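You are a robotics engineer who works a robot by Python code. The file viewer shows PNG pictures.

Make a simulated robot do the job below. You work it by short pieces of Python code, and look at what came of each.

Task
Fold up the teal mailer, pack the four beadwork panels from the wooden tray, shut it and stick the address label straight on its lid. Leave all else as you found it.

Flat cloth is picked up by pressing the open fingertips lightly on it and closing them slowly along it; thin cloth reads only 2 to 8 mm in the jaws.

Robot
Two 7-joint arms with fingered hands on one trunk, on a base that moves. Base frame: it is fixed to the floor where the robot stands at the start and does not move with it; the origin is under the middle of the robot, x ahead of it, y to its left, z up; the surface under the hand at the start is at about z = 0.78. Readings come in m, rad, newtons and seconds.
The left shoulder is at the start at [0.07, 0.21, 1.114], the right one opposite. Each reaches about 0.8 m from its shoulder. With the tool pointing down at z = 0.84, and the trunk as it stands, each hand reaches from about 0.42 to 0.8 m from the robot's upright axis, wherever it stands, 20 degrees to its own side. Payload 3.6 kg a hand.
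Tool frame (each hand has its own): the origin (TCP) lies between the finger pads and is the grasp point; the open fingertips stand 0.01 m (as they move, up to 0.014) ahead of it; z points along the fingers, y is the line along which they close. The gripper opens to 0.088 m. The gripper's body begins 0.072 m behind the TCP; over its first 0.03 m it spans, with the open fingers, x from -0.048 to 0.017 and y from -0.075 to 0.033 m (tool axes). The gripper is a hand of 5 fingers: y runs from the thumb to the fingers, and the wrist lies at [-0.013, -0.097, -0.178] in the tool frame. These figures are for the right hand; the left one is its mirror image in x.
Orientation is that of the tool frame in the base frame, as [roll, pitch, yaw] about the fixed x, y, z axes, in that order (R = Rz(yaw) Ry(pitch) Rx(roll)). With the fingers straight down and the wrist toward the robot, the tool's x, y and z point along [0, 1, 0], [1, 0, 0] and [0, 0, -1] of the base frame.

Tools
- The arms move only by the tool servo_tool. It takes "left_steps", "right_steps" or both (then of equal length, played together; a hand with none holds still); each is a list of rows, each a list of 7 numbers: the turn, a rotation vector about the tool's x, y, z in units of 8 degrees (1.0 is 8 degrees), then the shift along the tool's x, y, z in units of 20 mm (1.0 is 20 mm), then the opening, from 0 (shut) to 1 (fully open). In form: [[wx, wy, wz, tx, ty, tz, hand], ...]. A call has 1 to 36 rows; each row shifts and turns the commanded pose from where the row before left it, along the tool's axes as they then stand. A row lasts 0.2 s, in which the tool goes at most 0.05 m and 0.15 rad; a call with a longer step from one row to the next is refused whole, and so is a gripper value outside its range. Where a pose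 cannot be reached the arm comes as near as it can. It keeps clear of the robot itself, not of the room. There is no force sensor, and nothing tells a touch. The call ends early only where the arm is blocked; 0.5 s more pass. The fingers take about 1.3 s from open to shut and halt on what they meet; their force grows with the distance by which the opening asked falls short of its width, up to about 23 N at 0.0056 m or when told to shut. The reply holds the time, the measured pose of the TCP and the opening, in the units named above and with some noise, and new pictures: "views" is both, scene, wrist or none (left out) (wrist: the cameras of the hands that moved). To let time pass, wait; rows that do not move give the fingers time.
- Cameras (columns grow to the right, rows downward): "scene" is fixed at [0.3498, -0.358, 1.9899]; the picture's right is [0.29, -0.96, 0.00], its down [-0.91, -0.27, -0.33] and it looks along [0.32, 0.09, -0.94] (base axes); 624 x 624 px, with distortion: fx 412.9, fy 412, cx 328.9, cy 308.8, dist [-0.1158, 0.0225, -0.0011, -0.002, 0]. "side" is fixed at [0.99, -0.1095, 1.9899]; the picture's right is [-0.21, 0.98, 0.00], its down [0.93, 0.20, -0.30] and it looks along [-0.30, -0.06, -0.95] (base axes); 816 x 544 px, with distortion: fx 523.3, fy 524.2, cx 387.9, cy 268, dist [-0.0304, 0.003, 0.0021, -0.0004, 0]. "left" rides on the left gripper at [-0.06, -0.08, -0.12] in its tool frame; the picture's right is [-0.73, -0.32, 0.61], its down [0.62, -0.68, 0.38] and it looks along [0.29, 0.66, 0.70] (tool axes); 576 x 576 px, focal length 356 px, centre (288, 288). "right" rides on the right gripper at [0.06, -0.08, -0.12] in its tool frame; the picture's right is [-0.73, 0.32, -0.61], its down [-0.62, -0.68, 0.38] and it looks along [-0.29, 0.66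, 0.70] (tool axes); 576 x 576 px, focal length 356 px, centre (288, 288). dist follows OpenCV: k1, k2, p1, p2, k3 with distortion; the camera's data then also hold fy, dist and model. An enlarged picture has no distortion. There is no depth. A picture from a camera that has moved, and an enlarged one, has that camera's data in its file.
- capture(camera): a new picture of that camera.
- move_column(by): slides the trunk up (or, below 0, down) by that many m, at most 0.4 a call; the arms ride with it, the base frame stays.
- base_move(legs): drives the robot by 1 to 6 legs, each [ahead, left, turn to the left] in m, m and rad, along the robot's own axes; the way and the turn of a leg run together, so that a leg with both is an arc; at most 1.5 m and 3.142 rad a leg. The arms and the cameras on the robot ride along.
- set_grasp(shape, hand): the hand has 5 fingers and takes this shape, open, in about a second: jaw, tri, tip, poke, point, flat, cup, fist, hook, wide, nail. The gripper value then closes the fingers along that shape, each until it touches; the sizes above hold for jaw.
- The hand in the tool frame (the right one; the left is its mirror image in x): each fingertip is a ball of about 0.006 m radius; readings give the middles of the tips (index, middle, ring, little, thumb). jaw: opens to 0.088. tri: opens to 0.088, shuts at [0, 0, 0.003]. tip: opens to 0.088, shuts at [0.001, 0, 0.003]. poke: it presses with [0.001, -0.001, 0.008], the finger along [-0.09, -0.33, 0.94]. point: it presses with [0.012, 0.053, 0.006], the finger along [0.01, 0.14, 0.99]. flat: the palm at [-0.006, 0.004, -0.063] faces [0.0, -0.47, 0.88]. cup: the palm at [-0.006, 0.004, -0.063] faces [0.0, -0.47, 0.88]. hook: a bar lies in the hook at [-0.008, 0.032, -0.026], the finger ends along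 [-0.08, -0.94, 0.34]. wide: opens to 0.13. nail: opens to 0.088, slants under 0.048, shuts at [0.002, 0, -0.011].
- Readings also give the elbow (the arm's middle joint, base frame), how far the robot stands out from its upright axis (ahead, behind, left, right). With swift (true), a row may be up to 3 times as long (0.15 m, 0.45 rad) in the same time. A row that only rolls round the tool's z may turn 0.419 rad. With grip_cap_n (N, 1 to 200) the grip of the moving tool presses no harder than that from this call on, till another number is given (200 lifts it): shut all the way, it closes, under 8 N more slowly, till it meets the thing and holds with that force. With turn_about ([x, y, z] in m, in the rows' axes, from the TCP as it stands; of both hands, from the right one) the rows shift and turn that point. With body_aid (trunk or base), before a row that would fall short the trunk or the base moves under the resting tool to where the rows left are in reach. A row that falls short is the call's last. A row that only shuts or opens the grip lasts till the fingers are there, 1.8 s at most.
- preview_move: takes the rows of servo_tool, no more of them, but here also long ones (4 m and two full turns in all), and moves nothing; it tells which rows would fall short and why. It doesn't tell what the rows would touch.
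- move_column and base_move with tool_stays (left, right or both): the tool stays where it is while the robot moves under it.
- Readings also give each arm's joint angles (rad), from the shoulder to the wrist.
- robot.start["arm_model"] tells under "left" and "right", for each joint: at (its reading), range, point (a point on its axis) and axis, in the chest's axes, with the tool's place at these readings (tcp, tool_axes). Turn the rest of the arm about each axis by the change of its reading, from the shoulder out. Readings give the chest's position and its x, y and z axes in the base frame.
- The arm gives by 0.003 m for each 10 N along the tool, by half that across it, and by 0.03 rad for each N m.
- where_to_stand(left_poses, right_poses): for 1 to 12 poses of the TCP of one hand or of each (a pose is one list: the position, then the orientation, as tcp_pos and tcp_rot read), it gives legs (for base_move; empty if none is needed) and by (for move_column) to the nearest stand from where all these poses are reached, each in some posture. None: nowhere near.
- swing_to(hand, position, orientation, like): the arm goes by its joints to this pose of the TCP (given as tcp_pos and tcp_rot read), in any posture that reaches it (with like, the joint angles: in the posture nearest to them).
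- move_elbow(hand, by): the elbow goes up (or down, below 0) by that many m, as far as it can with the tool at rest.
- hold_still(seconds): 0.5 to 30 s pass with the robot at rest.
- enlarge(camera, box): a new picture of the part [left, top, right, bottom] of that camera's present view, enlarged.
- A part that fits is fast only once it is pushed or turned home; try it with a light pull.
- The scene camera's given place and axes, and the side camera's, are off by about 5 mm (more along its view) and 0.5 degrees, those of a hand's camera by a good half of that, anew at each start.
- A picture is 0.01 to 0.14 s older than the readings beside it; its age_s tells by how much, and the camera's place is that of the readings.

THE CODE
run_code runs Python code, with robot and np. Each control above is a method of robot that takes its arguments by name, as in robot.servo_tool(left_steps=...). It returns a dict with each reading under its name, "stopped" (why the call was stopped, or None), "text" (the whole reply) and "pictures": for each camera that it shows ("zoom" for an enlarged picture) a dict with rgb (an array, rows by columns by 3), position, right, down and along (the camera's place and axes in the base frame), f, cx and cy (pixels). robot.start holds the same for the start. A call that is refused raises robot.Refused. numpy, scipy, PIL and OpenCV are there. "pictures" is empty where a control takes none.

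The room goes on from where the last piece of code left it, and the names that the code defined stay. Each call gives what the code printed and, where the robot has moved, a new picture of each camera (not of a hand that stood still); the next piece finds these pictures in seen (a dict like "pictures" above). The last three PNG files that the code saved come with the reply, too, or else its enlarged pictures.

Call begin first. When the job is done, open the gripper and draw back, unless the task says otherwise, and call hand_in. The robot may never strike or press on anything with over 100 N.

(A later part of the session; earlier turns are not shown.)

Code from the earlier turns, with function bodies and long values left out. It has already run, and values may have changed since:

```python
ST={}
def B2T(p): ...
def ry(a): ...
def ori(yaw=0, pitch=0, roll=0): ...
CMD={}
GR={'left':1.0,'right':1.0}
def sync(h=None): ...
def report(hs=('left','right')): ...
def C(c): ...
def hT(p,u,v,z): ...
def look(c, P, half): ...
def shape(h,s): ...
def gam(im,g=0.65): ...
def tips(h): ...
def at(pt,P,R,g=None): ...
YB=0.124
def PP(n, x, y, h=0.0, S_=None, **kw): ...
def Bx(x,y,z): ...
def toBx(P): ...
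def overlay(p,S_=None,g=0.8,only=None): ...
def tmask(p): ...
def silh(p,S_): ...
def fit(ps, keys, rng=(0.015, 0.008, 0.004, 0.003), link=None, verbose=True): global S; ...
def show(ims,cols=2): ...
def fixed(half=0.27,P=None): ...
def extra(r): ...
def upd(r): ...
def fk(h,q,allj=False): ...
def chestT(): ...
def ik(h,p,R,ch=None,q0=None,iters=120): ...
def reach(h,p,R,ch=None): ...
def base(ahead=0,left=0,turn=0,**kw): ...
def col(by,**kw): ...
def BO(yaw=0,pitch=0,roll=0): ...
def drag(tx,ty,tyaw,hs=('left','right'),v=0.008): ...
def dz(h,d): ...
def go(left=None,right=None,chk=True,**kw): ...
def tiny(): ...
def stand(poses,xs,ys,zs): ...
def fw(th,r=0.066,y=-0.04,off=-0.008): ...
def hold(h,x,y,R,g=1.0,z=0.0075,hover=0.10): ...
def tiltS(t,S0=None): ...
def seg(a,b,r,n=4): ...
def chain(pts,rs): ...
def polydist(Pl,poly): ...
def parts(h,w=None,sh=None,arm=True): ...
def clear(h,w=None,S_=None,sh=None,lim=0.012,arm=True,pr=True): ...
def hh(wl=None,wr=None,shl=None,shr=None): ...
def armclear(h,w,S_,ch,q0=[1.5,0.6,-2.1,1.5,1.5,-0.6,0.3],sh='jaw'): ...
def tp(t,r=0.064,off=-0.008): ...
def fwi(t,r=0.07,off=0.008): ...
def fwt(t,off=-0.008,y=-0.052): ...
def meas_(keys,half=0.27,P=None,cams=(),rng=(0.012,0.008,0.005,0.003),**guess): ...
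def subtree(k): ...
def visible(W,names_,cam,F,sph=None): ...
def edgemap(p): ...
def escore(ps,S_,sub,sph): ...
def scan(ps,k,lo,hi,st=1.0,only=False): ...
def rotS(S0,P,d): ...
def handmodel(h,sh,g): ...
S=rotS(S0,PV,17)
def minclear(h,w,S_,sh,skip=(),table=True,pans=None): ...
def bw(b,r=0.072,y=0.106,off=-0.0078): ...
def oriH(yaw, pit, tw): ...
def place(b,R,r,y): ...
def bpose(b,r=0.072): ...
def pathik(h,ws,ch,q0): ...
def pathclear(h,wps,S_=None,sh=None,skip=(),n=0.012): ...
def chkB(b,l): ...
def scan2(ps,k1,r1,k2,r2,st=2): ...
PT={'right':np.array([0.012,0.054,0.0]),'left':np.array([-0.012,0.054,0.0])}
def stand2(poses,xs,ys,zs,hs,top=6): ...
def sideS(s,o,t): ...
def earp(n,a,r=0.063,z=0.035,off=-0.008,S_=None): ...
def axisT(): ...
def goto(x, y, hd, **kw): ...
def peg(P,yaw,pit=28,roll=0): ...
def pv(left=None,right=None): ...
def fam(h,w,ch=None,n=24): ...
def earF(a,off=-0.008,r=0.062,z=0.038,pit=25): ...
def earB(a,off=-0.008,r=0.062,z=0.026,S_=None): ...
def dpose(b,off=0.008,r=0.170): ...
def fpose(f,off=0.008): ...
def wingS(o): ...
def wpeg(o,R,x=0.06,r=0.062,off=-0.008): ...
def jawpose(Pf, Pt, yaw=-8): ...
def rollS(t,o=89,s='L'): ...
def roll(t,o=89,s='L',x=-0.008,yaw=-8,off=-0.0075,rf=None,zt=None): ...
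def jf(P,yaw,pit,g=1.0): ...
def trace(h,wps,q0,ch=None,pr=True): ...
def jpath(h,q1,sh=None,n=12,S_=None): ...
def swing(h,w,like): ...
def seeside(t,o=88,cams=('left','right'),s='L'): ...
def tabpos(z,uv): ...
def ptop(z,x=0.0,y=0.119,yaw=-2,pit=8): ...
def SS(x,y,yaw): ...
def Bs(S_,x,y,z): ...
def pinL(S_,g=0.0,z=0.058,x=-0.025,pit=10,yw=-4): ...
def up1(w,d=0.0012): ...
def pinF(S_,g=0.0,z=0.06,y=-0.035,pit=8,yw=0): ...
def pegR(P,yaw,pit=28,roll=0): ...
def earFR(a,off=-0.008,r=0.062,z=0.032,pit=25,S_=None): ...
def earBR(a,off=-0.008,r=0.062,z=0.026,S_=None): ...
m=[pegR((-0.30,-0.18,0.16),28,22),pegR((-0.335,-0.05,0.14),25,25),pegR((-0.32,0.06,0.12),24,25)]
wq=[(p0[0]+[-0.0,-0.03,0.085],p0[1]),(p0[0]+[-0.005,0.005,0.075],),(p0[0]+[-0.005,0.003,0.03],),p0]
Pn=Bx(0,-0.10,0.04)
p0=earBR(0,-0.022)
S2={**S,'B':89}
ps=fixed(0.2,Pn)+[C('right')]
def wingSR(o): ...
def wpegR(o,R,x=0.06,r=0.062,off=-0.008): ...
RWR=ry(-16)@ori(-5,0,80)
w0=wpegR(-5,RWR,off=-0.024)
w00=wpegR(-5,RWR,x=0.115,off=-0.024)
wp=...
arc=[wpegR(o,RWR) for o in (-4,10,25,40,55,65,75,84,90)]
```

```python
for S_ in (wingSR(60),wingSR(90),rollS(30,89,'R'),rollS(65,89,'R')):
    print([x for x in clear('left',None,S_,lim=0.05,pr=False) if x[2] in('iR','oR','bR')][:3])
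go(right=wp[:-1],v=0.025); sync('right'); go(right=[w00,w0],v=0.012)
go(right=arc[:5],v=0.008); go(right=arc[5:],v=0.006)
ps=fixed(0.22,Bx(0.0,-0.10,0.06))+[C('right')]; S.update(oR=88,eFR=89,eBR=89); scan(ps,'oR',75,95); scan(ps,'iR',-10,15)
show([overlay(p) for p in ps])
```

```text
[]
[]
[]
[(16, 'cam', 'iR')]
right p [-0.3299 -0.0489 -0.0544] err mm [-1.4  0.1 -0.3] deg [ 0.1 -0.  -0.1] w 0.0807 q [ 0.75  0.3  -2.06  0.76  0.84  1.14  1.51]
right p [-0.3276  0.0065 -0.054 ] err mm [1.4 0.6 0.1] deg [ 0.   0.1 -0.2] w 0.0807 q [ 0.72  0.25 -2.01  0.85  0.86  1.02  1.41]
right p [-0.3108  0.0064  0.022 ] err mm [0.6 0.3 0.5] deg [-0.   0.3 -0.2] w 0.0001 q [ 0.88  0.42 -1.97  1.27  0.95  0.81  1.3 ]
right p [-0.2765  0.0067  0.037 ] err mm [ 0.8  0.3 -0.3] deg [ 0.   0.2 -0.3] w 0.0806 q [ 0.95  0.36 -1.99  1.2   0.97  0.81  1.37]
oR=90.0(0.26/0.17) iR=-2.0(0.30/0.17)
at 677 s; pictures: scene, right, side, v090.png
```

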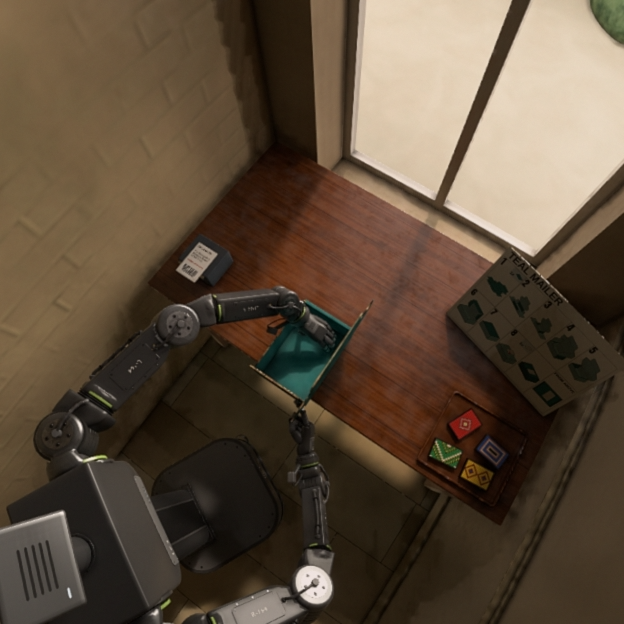

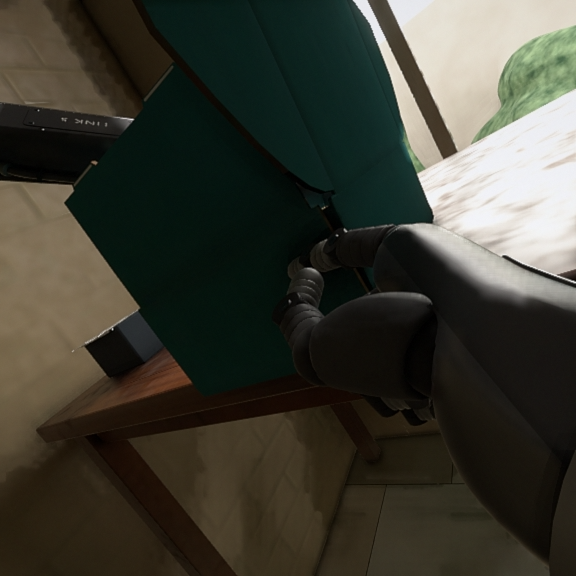

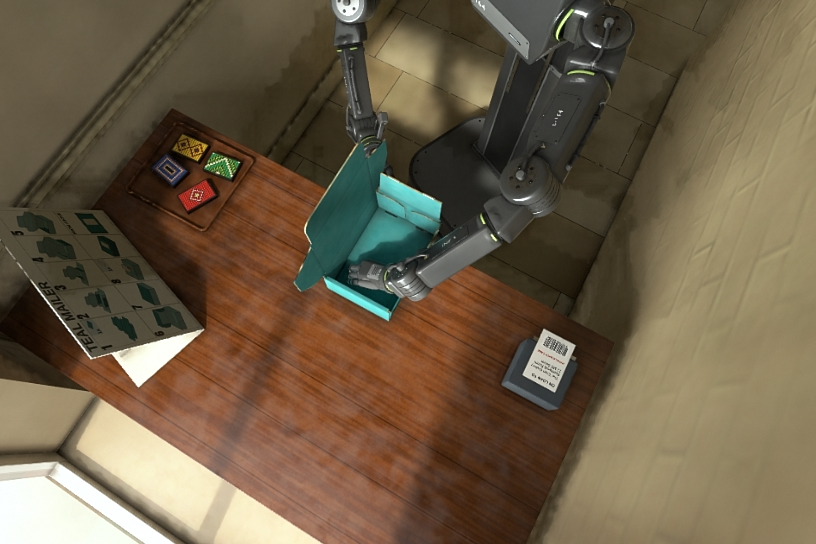

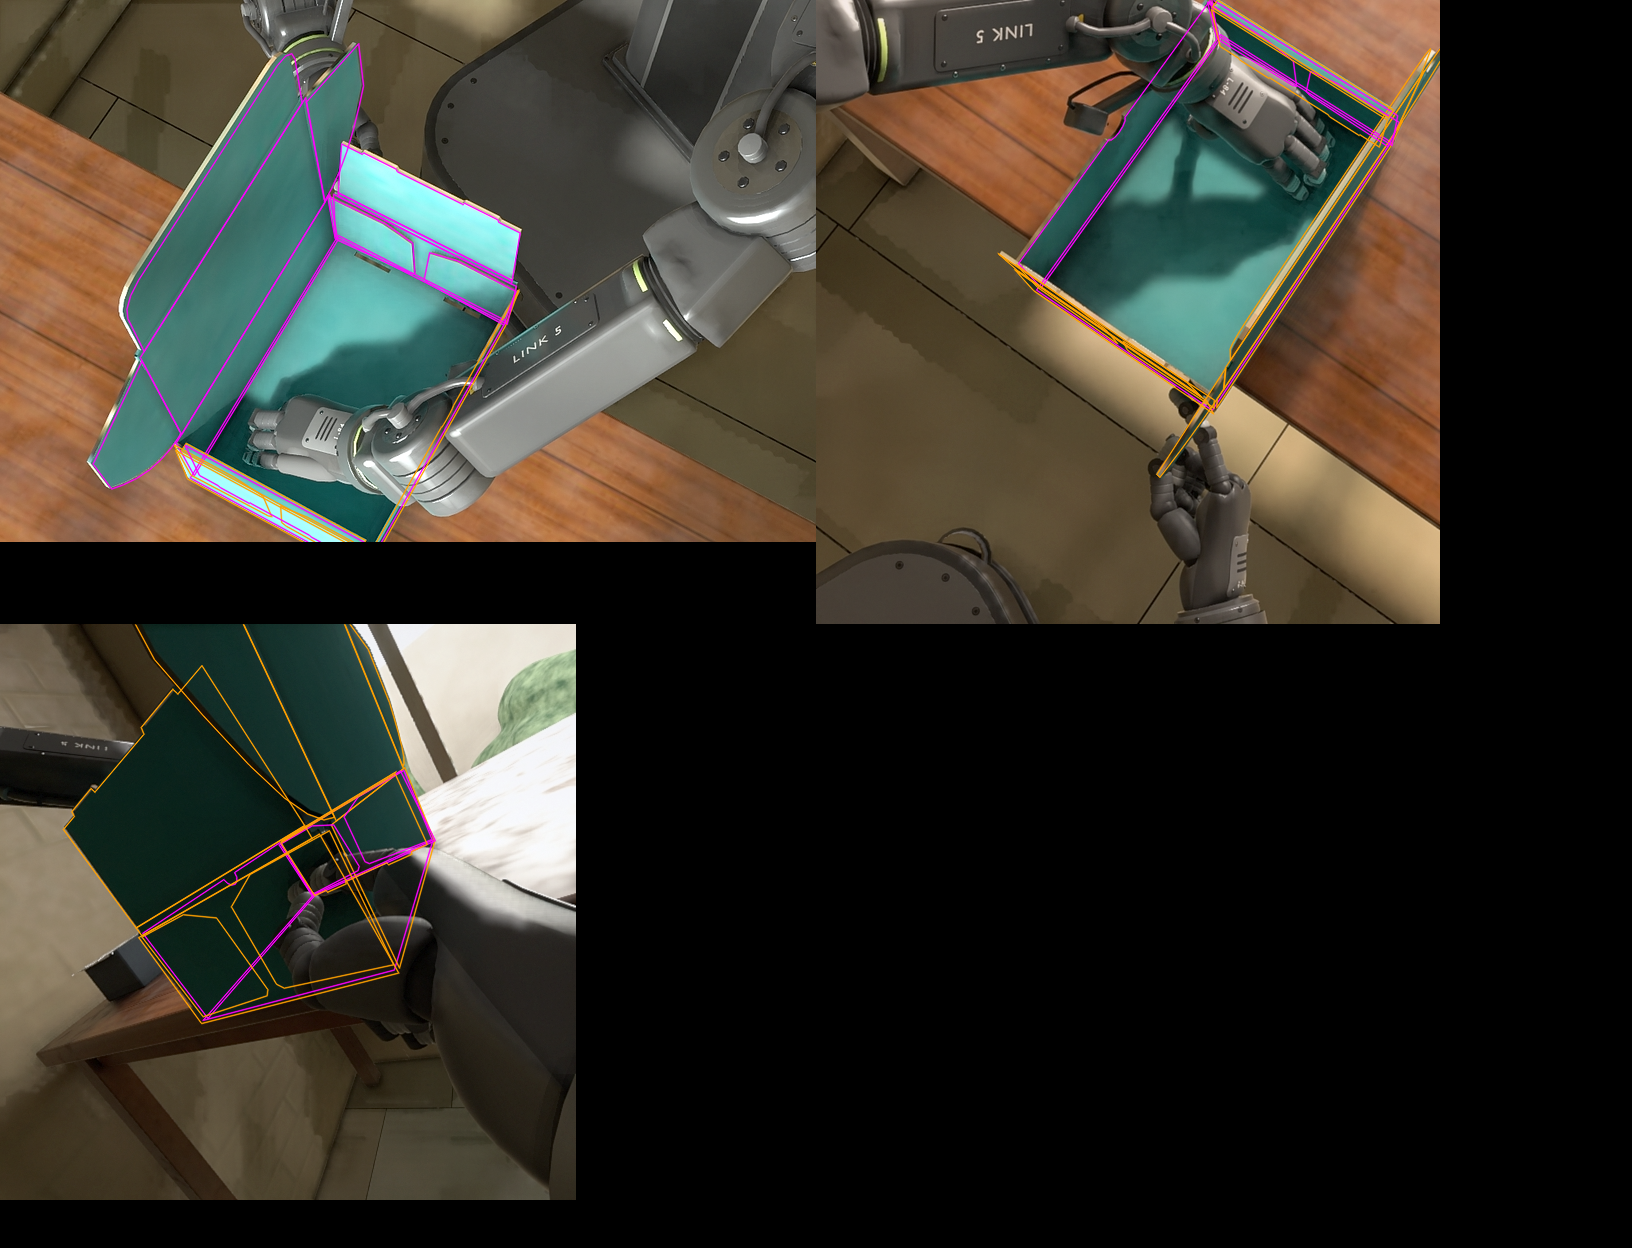

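```python
go(right=[wpegR(o,RWR) for o in (80,65,50,40)]+[wpegR(36,RWR,off=-0.012),wpegR(36,RWR,x=0.13,off=-0.014)],v=0.01)
S.update(oR=54,iR=0,eFR=85,eBR=85)
a0=jf((-0.352,-0.10,0.08),55,55)
pre=[(CMD['right'][0]+[-0.02,-0.06,0.03],),a0]; pathclear('right',pre); go(right=pre,v=0.025); shape('right','jaw'); robot.hold_still(seconds=0.8)
m0=jf((-0.352,-0.11,0.09),22,25)
q,e,m,el=ik('right',m0[0],m0[1],None,[0.59,1.08,-1.35,2.24,-0.04,-0.44,0.99]); print(np.round(q,2),e,m,el); jpath('right',q); swing('right',m0,q)
ps=meas_(['x','y','yaw'],0.3,Bx(0.0,-0.03,0.04)); scan(ps+[C('right')],'oR',40,70)
m2=jf((-0.367,0.02,0.095),28,52)
q,e,m,el=ik('right',m2[0],m2[1],None,[0.37,0.77,-1.47,2.02,-1.59,-0.5,2.11]); print(np.round(q,2),e,m,el); jpath('right',q); qm2=q
show([overlay(p) for p in ps])
```

```text
right p [-0.3258 -0.0647  0.0012] err mm [ 1.3 -0.7  0.8] deg [ 0.   0.2 -0.3] w 0.0806 q [ 0.89  0.48 -2.04  1.12  0.86  0.99  1.45]
right min clear 57.4 mm f0 oR at 1 / 22
right p [-0.3698 -0.1251  0.0403] err mm [ 0.1  0.4 -0.5] deg [ 0.   0.1 -0.4] w 0.0806 q [ 0.99  0.83 -1.94  1.49  0.52  0.92  0.4 ]
right jaw 0.0822 [[0.0052, 0.0501, 0.0024], [-0.0103, 0.046, 0.0042], [-0.023, 0.0416, 0.0027], [-0.0357, 0.04, -0.012], [0.0003, -0.0461, 0.0025]]
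[ 0.57  1.08 -1.33  2.23 -0.04 -0.43  0.98] 1.8486896606108506e-08 0.28249242249185436 [-0.7612 -0.3743  0.276 ]
[-0.372 -0.123  0.041] [-0.393 -0.089  0.027] [-0.395 -0.089  0.029] [-0.395 -0.127  0.072] (np.float64(0.08638656811238297), np.str_('f1'), 'iR')
[] None
right p [-0.3951 -0.1272  0.0714] err mm [0. 0. 0.] deg [0. 0. 0.] w 0.0881 q [ 0.58  1.08 -1.35  2.24 -0.06 -0.43  1.  ]
{'x': -0.0966, 'y': 0.0633, 'yaw': -89.5} n 731 med mm 1.29
oR=51.0(0.23/0.16) [ 0.35  0.77 -1.45  2.02 -1.59 -0.49  2.11] 1.0750067085435724e-07 0.49637587888127754 [-0.7444 -0.3109  0.1894]
[-0.398 -0.126  0.072] [-0.382 -0.085  0.055] [-0.381 -0.073  0.054] [-0.396  0.004  0.057] (np.float64(0.03638063993904047), np.str_('f2'), 'iR')
at 689 s; pictures: scene, right, side, v091.png
```

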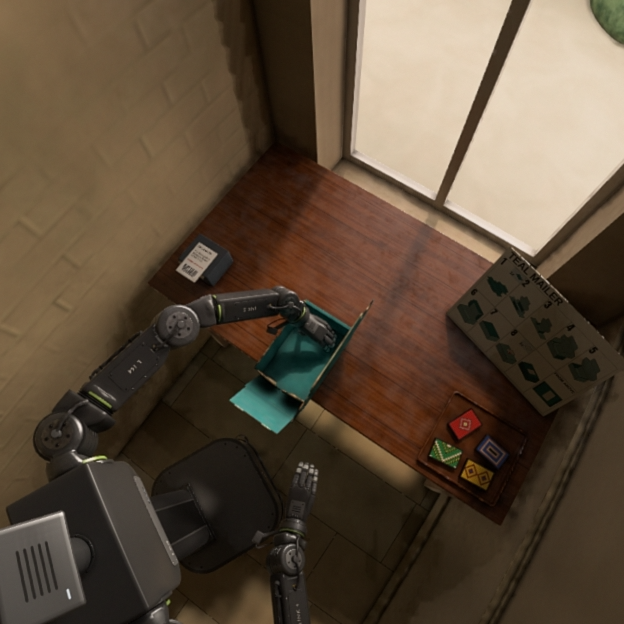

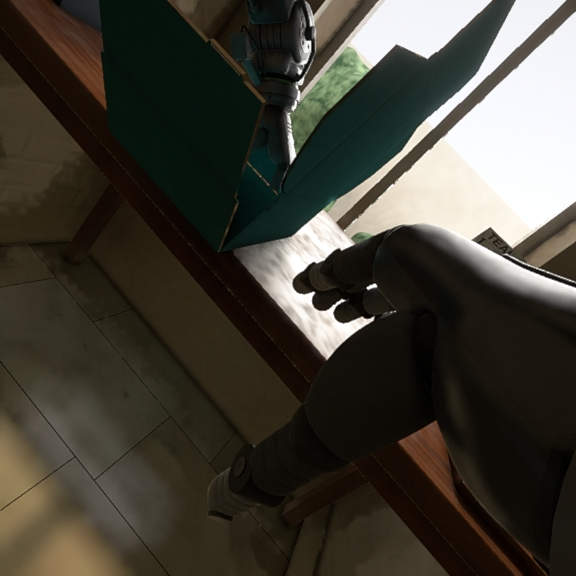

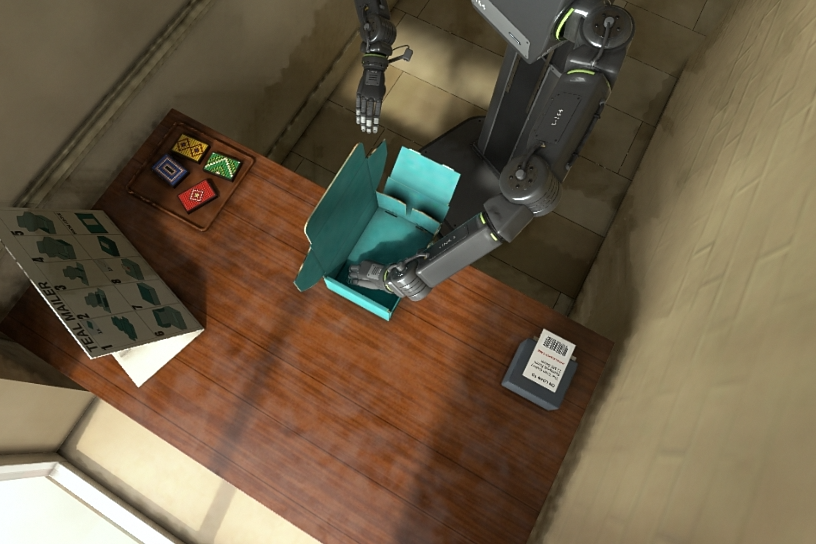

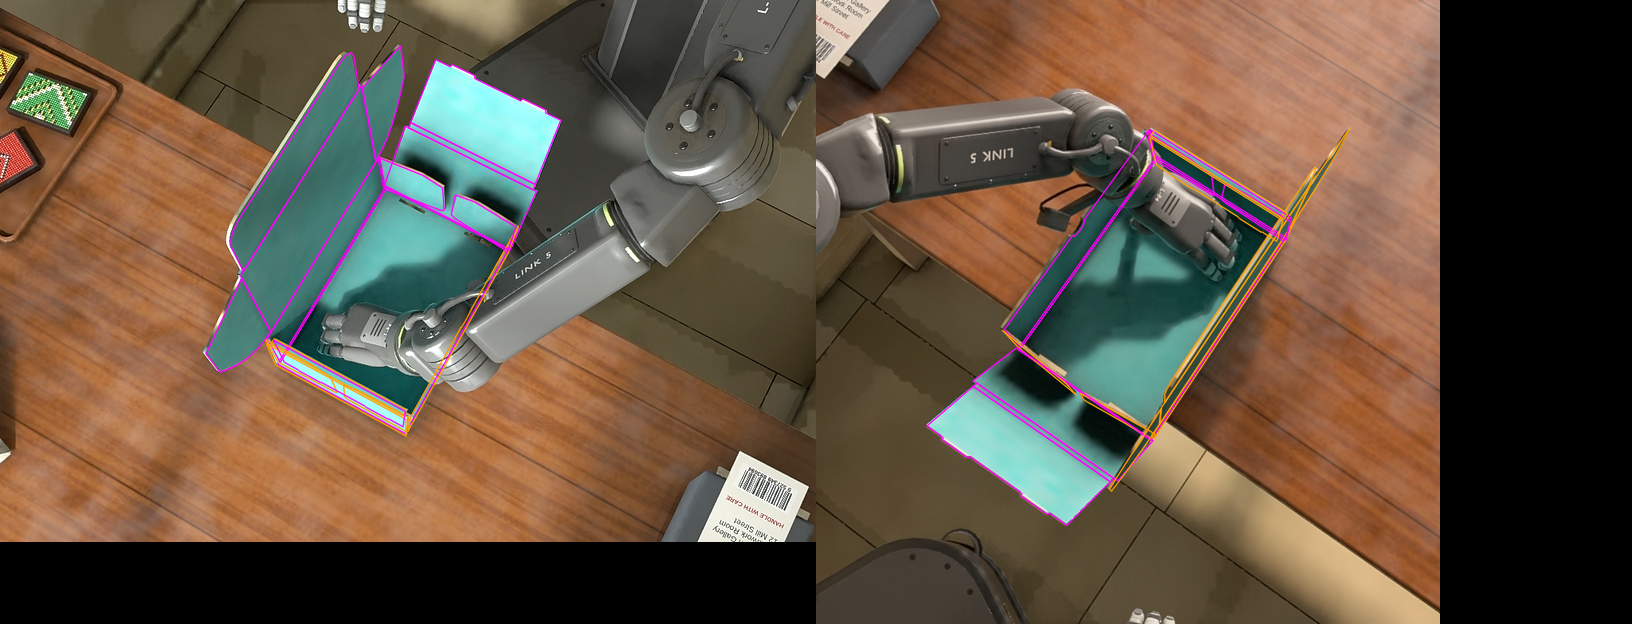

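```python
S['y']=0.0643
swing('right',m2,qm2)
yc=S['y']+0.008; yw=12
a2=jf((-0.345,yc,0.10),28,58); a3=jf((-0.326,yc,0.110),24,59)
b=[jf((-0.292,yc,0.13),20,60),jf((-0.257,yc,0.142),16,61),jf((-0.222,yc,0.145),13,61)]
def rollR(t,yaw=12,**k): return roll(t,s='R',yaw=yaw,**k)[0]
for t in (45,90,135,165): hh(None,rollR(t),None,'jaw')
if pv(right=[a2,a3]+b+[rollR(t) for t in (45,75,105,135,178)]):
    go(right=[a2],v=0.02); go(right=[a3]+b+[rollR(45)],v=0.008)
    ps=seeside(45,cams=('right',),s='R'); ims=[overlay(p,g=0.6) for p in ps[:2]]
    if abs(S['bR']*2-45)<13 and S['oR']>83:
        go(right=[rollR(t) for t in (60,75,90,105,120)],v=0.006,w=0.06)
        ps=seeside(116,cams=('right',),s='R'); ims+=[overlay(p,g=0.6) for p in ps[:2]]
    show(ims)
```

```text
[] None
right p [-0.3974  0.0053  0.0573] err mm [0. 0. 0.] deg [0. 0. 0.] w 0.0881 q [ 0.33  0.76 -1.43  2.02 -1.59 -0.48  2.09]
hands [(78, 'cam', 'f0'), (87, 'cam', 'f1'), (98, 'cam', 'f2')]
hands [(71, 'cam', 'f0'), (81, 'cam', 'f1'), (92, 'cam', 'f2')]
hands [(73, 'cam', 'f0'), (81, 'cam', 'palm'), (82, 'cam', 'f1')]
hands [(82, 'cam', 'f0'), (83, 'cam', 'palm'), (90, 'cam', 'f1')]
17 rows: every row is in reach
right p [-0.3702  0.0583  0.0598] err mm [ 0.5 -0.3  0.6] deg [ 0.1 -0.2 -0. ] w 0.0881 q [ 0.33  0.57 -1.46  1.88 -1.72 -0.54  2.15]
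right p [-0.2093  0.0676  0.1015] err mm [0.1 1.6 2.1] deg [-0.1 -0.5  0.4] w 0.081 q [ 0.42  0.16 -1.23  1.54 -1.44 -0.55  1.85]
[(0.24, 88.0, 48.0), (0.23, 90.0, 45.0), (0.23, 90.0, 42.0)]
right p [-0.199   0.0654  0.0678] err mm [0.8 0.6 0.2] deg [-0.1 -0.2 -0. ] w 0.0462 q [ 0.84  0.08 -1.37  1.55  0.18 -1.    0.89]
[(0.19, 92.0, 113.0), (0.18, 92.0, 110.0), (0.17, 92.0, 116.0)]
at 701 s; pictures: scene, right, side, v092.png
```

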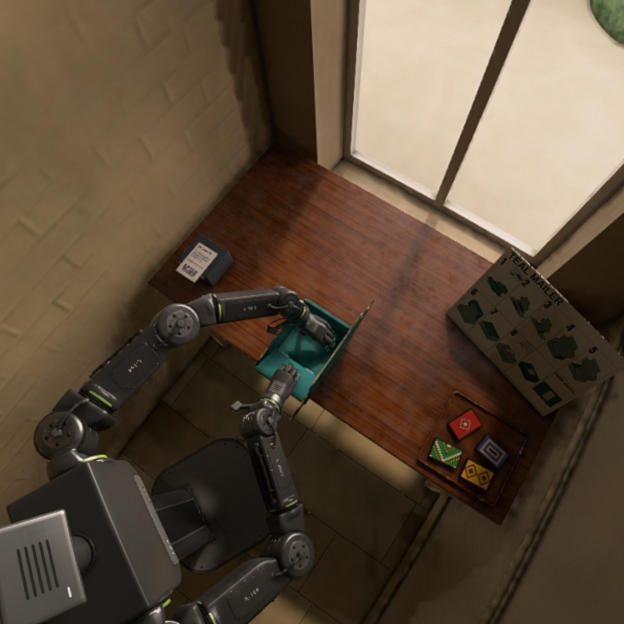

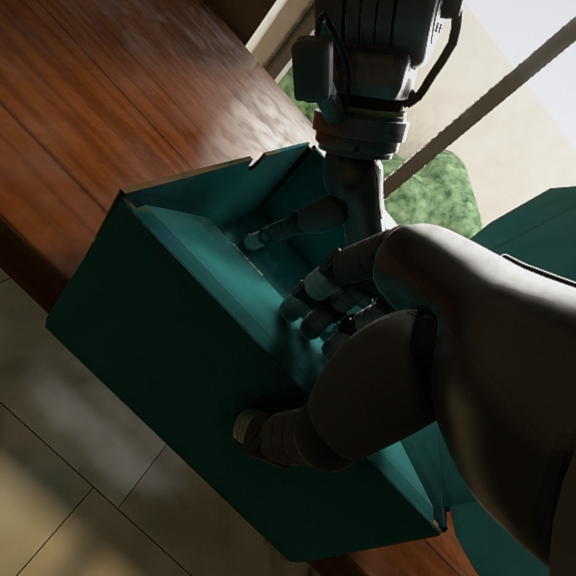

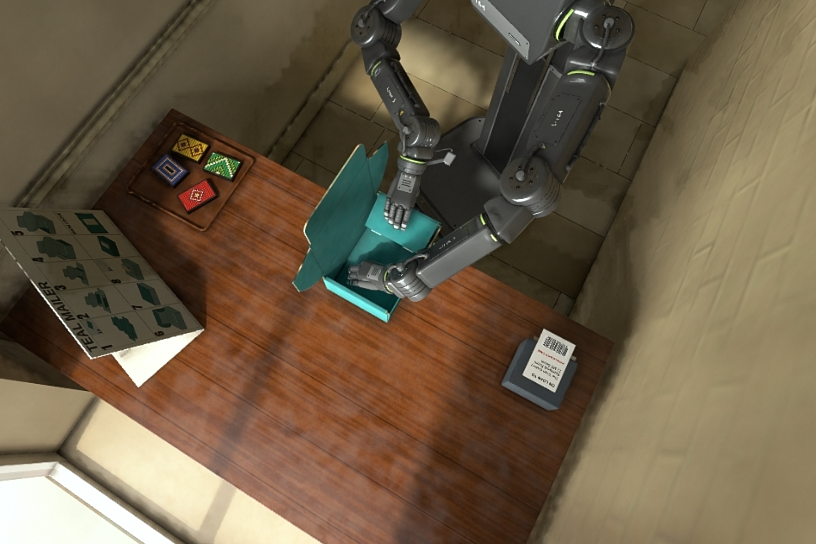

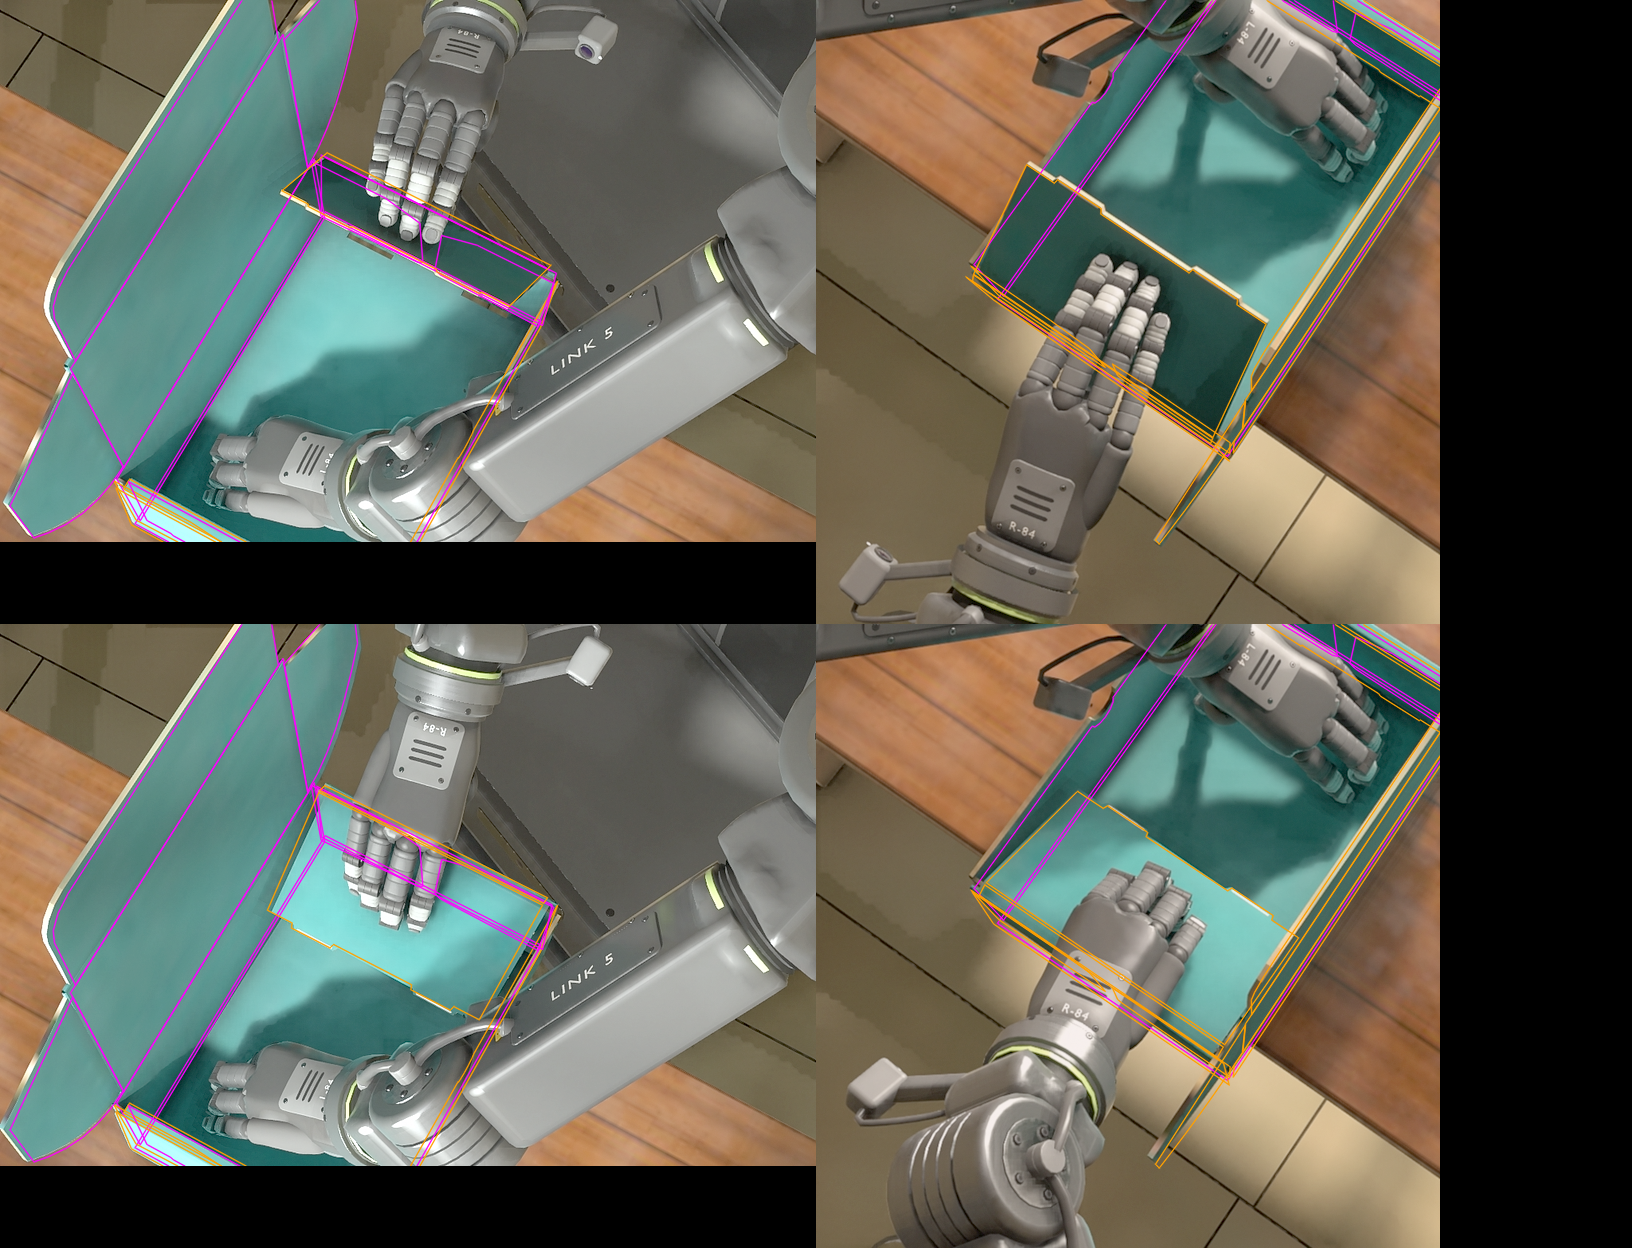

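```python
ps=meas_(['x','y','yaw'],0.3,Bx(0.0,-0.03,0.04),rng=(0.006,0.004,0.003))
go(right=[rollR(t,yaw=y_) for t,y_ in ((135,11),(148,9),(160,8))],v=0.005,w=0.05); upd(robot.hold_still(seconds=0.5)); print(GR['right'],ST['right_gripper_width'])
w=rollR(176,yaw=7); pc=np.array([w[0][0],w[0][1],0.0485]); Rc=w[1]
go(right=[((pc+CMD['right'][0])/2,Rc,0.2),(pc,Rc,0.1)],v=0.002); go(right=[(None,None,0.0)]); upd(robot.hold_still(seconds=1.2)); print(ST['right_gripper_width'])
def tabview(): return gam(look('side',Bx(0.03,-0.11,0.02),0.05)['rgb'],0.7)
ims=[tabview()]
for d in (5,10,15,19):
    go(right=[(pc+[-0.001*(d>12),0,0.0015],ry(-d)@Rc,0.0)],w=0.03); upd(robot.hold_still(seconds=0.6)); print(d,ST['right_gripper_width'],np.round(toBx(tips('right')[0]),4),np.round(toBx(tips('right')[4]),4))
    if ST['right_gripper_width']<0.0115: break
show(ims+[tabview()])
```

```text
{'x': -0.0934, 'y': 0.0646, 'yaw': -90.4} n 684 med mm 1.34
right p [-0.2055  0.0707  0.0506] err mm [1.1 0.2 1.6] deg [-0.1 -0.   0.2] w 0.0328 q [ 0.93 -0.03 -1.4   1.39  0.42 -1.16  0.86]
0.2959499122264784 0.028
right p [-0.211   0.0716  0.0511] err mm [ 1.8 -0.1  2.6] deg [ 0.2 -0.1  0. ] w 0.0204 q [ 0.97 -0.02 -1.46  1.4   0.46 -1.16  0.94]
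right p [-0.2113  0.0717  0.0511] err mm [ 1.5 -0.   2.6] deg [ 0.2 -0.1  0. ] w 0.0201 q [ 0.97 -0.02 -1.46  1.4   0.46 -1.16  0.94]
0.0195
right p [-0.2117  0.072   0.0507] err mm [1.1 0.3 0.7] deg [0.2 0.1 0.3] w 0.0194 q [ 0.94  0.01 -1.48  1.47  0.35 -1.14  0.99]
5 0.0194 [-0.0149 -0.1022  0.0496] [-0.0061 -0.1283  0.0494]
right p [-0.2119  0.0722  0.0509] err mm [0.9 0.5 0.9] deg [0.1 0.1 0.1] w 0.0188 q [ 0.92  0.03 -1.5   1.51  0.22 -1.11  1.05]
10 0.0188 [-0.014  -0.1029  0.0504] [-0.0065 -0.1286  0.0485]
right p [-0.2132  0.0728  0.0518] err mm [0.6 1.1 1.8] deg [0.  0.2 0.3] w 0.0187 q [ 0.88  0.05 -1.52  1.54  0.1  -1.09  1.1 ]
15 0.0188 [-0.0146 -0.1042  0.0526] [-0.007  -0.1297  0.0486]
right p [-0.2137  0.0732  0.0518] err mm [0.1 1.5 1.8] deg [0.1 0.3 0.3] w 0.0185 q [ 0.86  0.07 -1.52  1.57 -0.01 -1.07  1.15]
19 0.0185 [-0.0148 -0.1064  0.0532] [-0.0068 -0.1281  0.0484]
at 713 s; pictures: scene, right, side, v093.png
```

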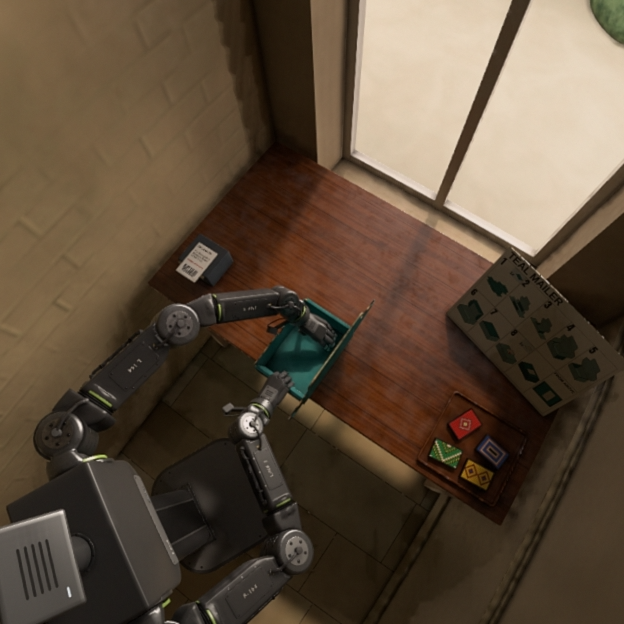

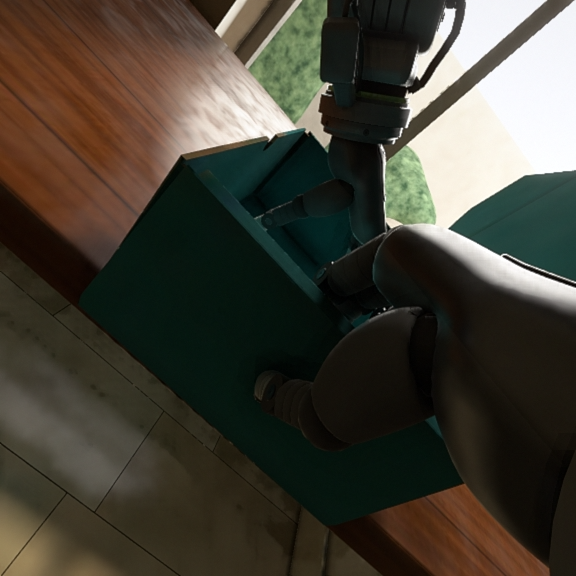

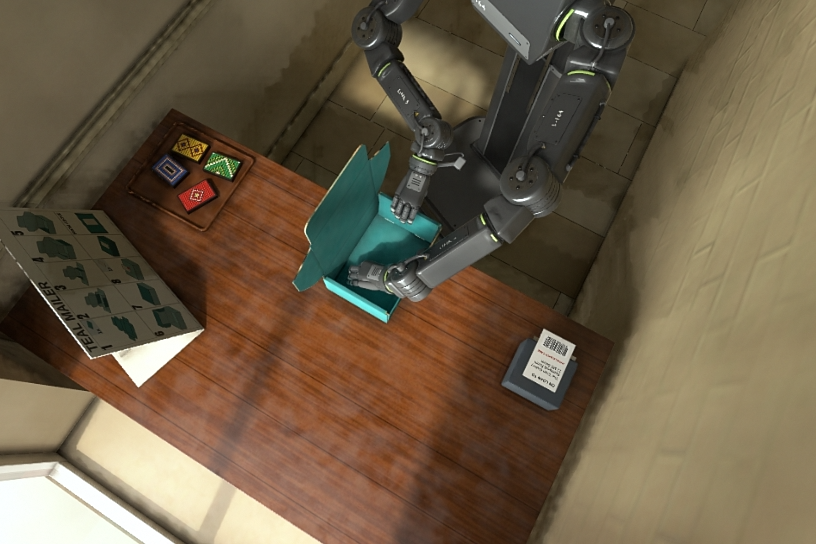

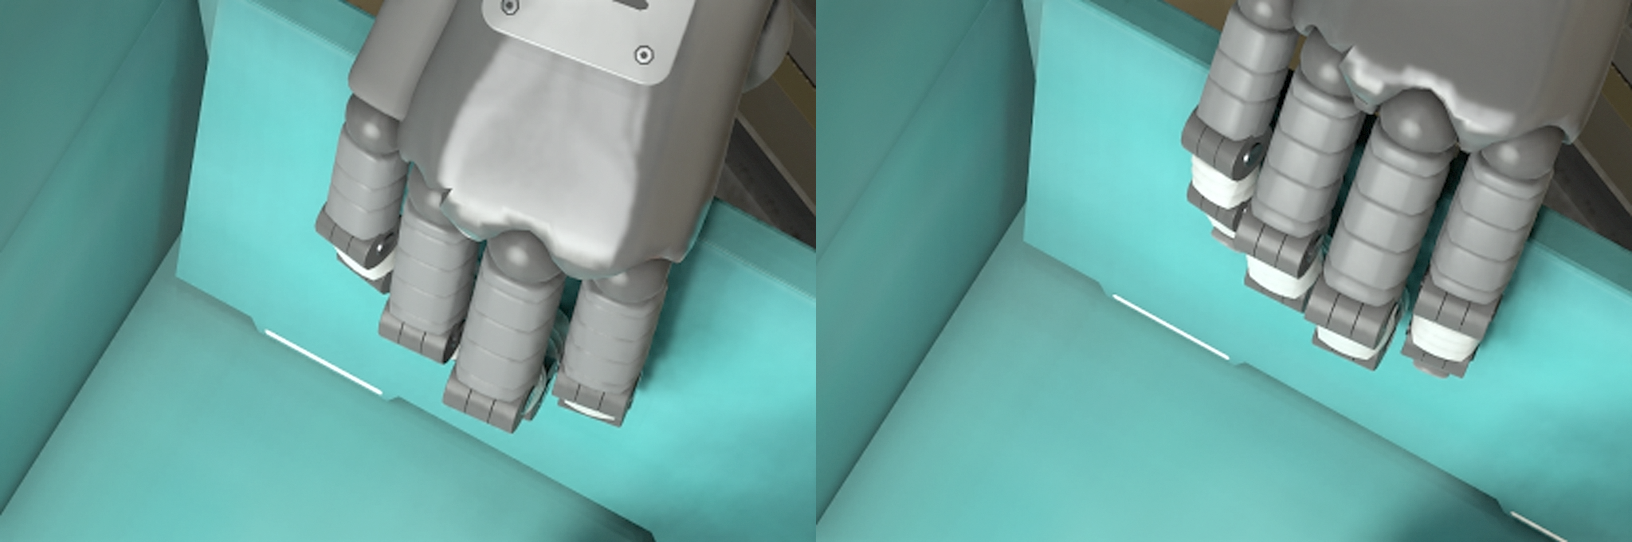

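```python
def tp(z): pass
for d in (0.002,0.002,0.0015):
    go(right=[dz('right',d)],v=0.002); upd(robot.hold_still(seconds=0.8)); print(ST['right_gripper_width'],ST['right_fingertips'][0],ST['right_fingertips'][4])
report(['left'])
z=look('side',Bx(0.03,-0.11,0.02),0.05); show([gam(z['rgb'],0.7)])
```

```text
right p [-0.2137  0.0732  0.0522] err mm [0.1 1.5 0.2] deg [-0.1  0.1  0.3] w 0.0185 q [ 0.86  0.07 -1.52  1.57 -0.01 -1.07  1.15]
0.0182 [0.0051, 0.0143, 0.0018] [0.0001, -0.0084, 0.0008]
right p [-0.2123  0.0729  0.0535] err mm [ 1.5  1.1 -0.5] deg [-0.1  0.1  0.3] w 0.0181 q [ 0.86  0.07 -1.52  1.57 -0.01 -1.08  1.15]
0.018 [0.0051, 0.0143, 0.0018] [0.0001, -0.0084, 0.0008]
right p [-0.2129  0.072   0.0542] err mm [ 0.9  0.2 -1.3] deg [-0.1  0.1  0.3] w 0.018 q [ 0.86  0.07 -1.52  1.58 -0.01 -1.08  1.15]
0.018 [0.0051, 0.0143, 0.0018] [0.0001, -0.0084, 0.0008]
left p [-0.0429  0.0693  0.0113] err mm [1.3 0.2 7.3] deg [-1.7 -0.6  0.5] w 0.0873 q [ 1.32  0.54 -2.02  0.74 -0.49  0.74  1.72]
at 718 s; pictures: scene, right, side, v094.png
```

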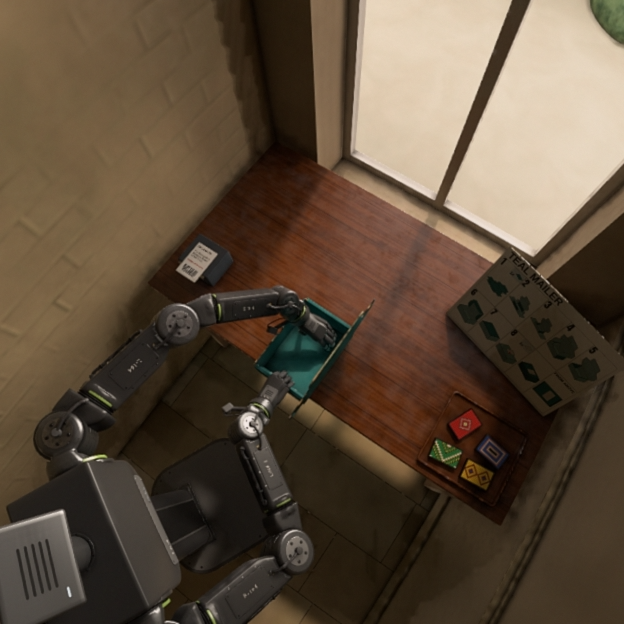

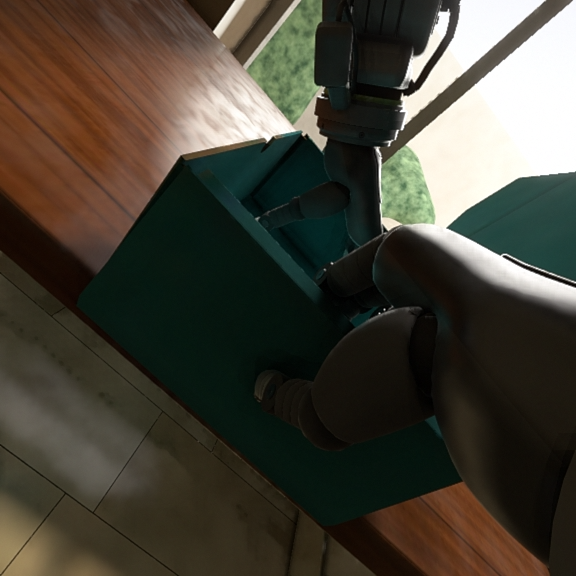

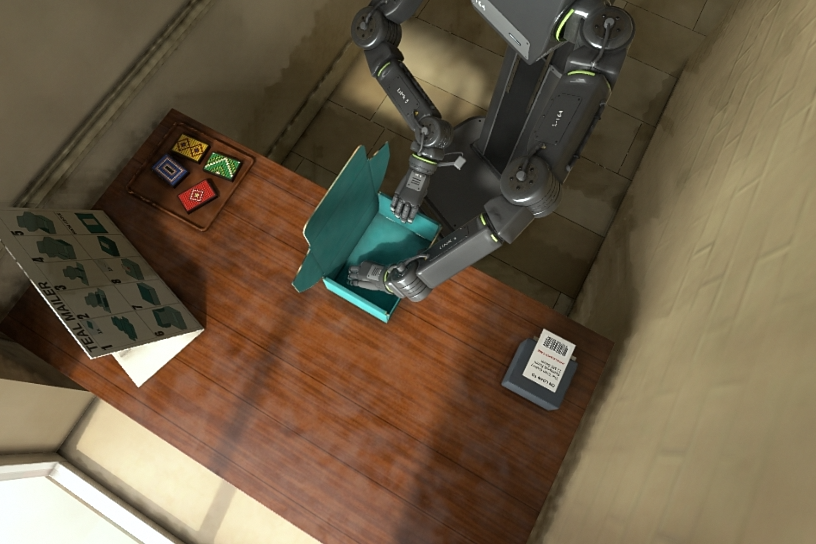

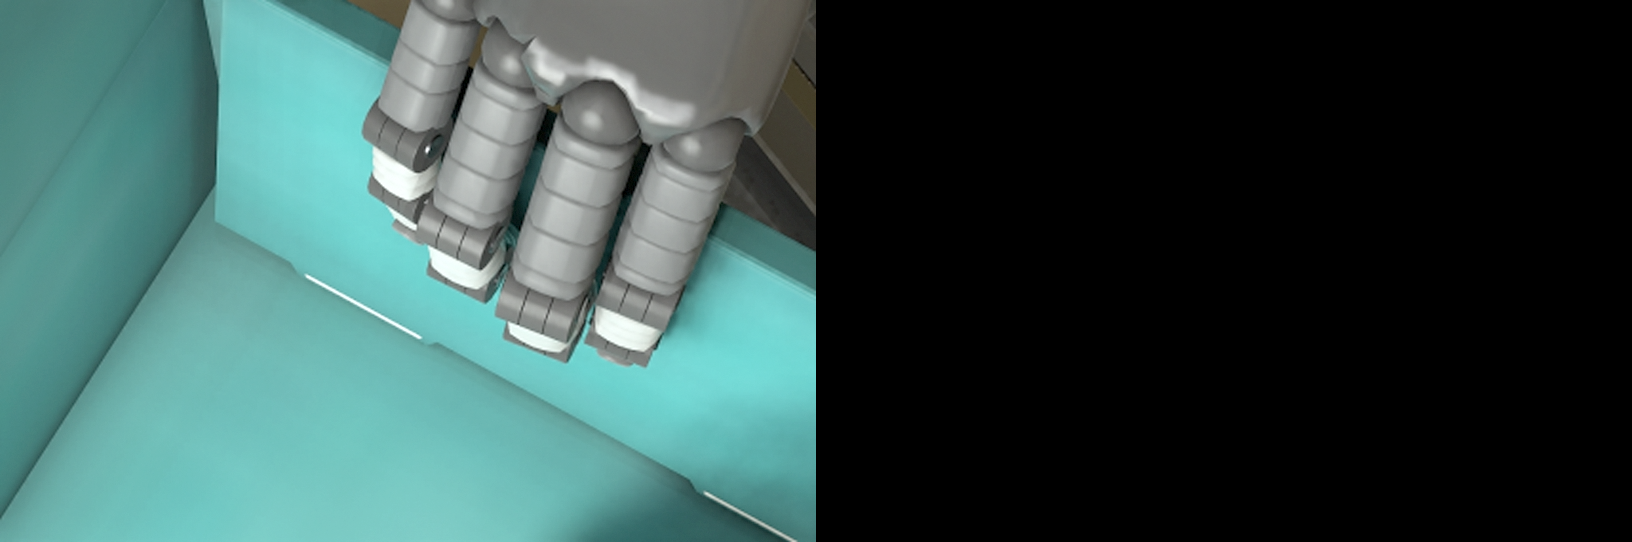

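```python
print(np.round(toBx(hT(z,362,305,0.004)),4))
R1=ori(6,-4); p1=np.array([pc[0]+0.001,pc[1],0.037])
clear('right',(p1,R1,0.25),rollS(168,90,'R'),lim=0.006,arm=False)
go(right=[(None,None,0.30)]); upd(robot.hold_still(seconds=0.4))
go(right=[(pc+[0.001,0,0.002],R1,0.30),(p1,R1,0.32)],v=0.004,w=0.06); ims=[tabview()]
go(right=[(p1+[-0.001,0,0],R1,0.0)]); upd(robot.hold_still(seconds=1.2)); print(ST['right_gripper_width']); report(['right']); ims+=[tabview()]
show(ims)
```

```text
[ 0.0399 -0.1058  0.004 ]
right f0/iR:-4 f1/iR:-2 f2/iR:0 th/oR:4 f3/iR:5
right p [-0.2133  0.0713  0.057 ] err mm [ 0.5 -0.4  1.5] deg [-0.1 -0.2  0.3] w 0.0243 q [ 0.86  0.08 -1.52  1.59 -0.01 -1.08  1.15]
Traceback (most recent call last):
  File "code147", line 4, in <module>
    go(right=[(None,None,0.30)]); upd(robot.hold_still(seconds=0.4))
                                      ~~~~~~~~~~~~~~~~^^^^^^^^^^^^^
Refused: 0.4 is not a number from 0.5 to 30
at 720 s; pictures: scene, right, side
```

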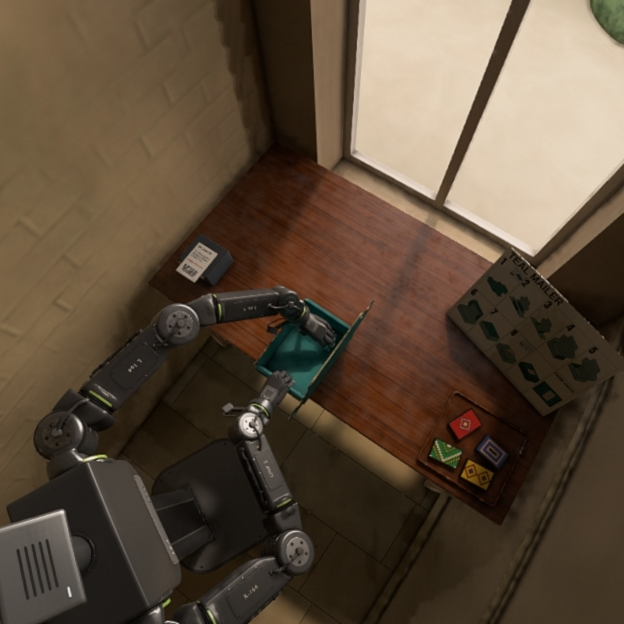

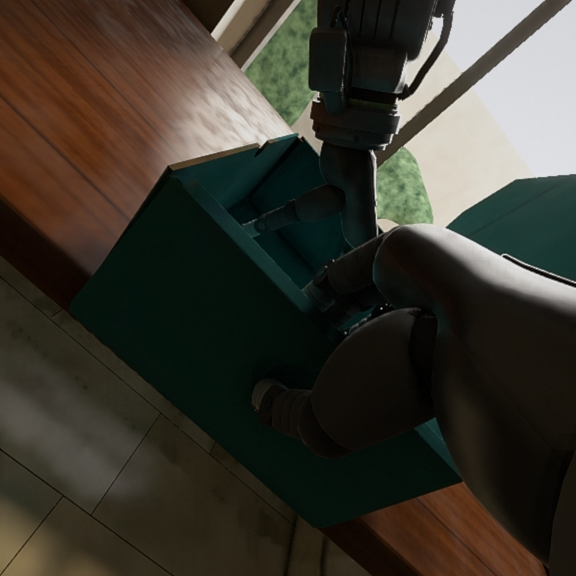

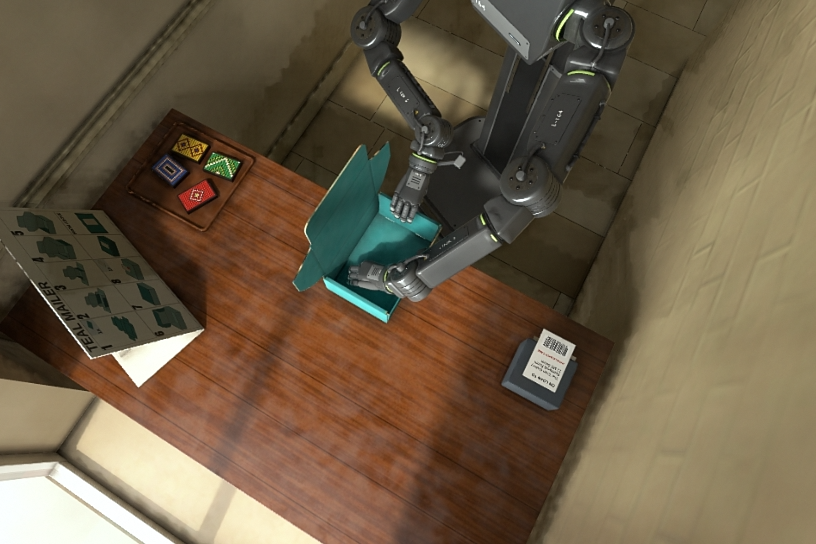

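```python
def wait(s=0.5): upd(robot.hold_still(seconds=s))
p1=np.array([pc[0]+0.003,pc[1],0.036])
go(right=[(pc+[0.003,0,0.002],R1,0.32),(p1,R1,0.34)],v=0.004,w=0.06); ims=[tabview()]
go(right=[(p1+[-0.002,0,0.001],R1,0.0)]); wait(1.4); print(ST['right_gripper_width']); report(['right']); ims+=[tabview()]
show(ims)
```

```text
right p [-0.2089  0.071   0.0375] err mm [ 0.9 -0.7  1.5] deg [-0.  -0.2  0.4] w 0.0308 q [ 1.01 -0.05 -1.52  1.32  0.55 -1.14  0.94]
right p [-0.2123  0.0721  0.0388] err mm [-0.5  0.4  1.8] deg [-0.  -0.2  0.4] w 0.0197 q [ 1.01 -0.05 -1.52  1.33  0.55 -1.14  0.95]
0.0093
right p [-0.2132  0.0724  0.0375] err mm [-1.4  0.7  0.5] deg [ 0.1 -0.1  0.2] w 0.0093 q [ 1.01 -0.05 -1.52  1.33  0.55 -1.14  0.95]
at 724 s; pictures: scene, right, side, v095.png
```

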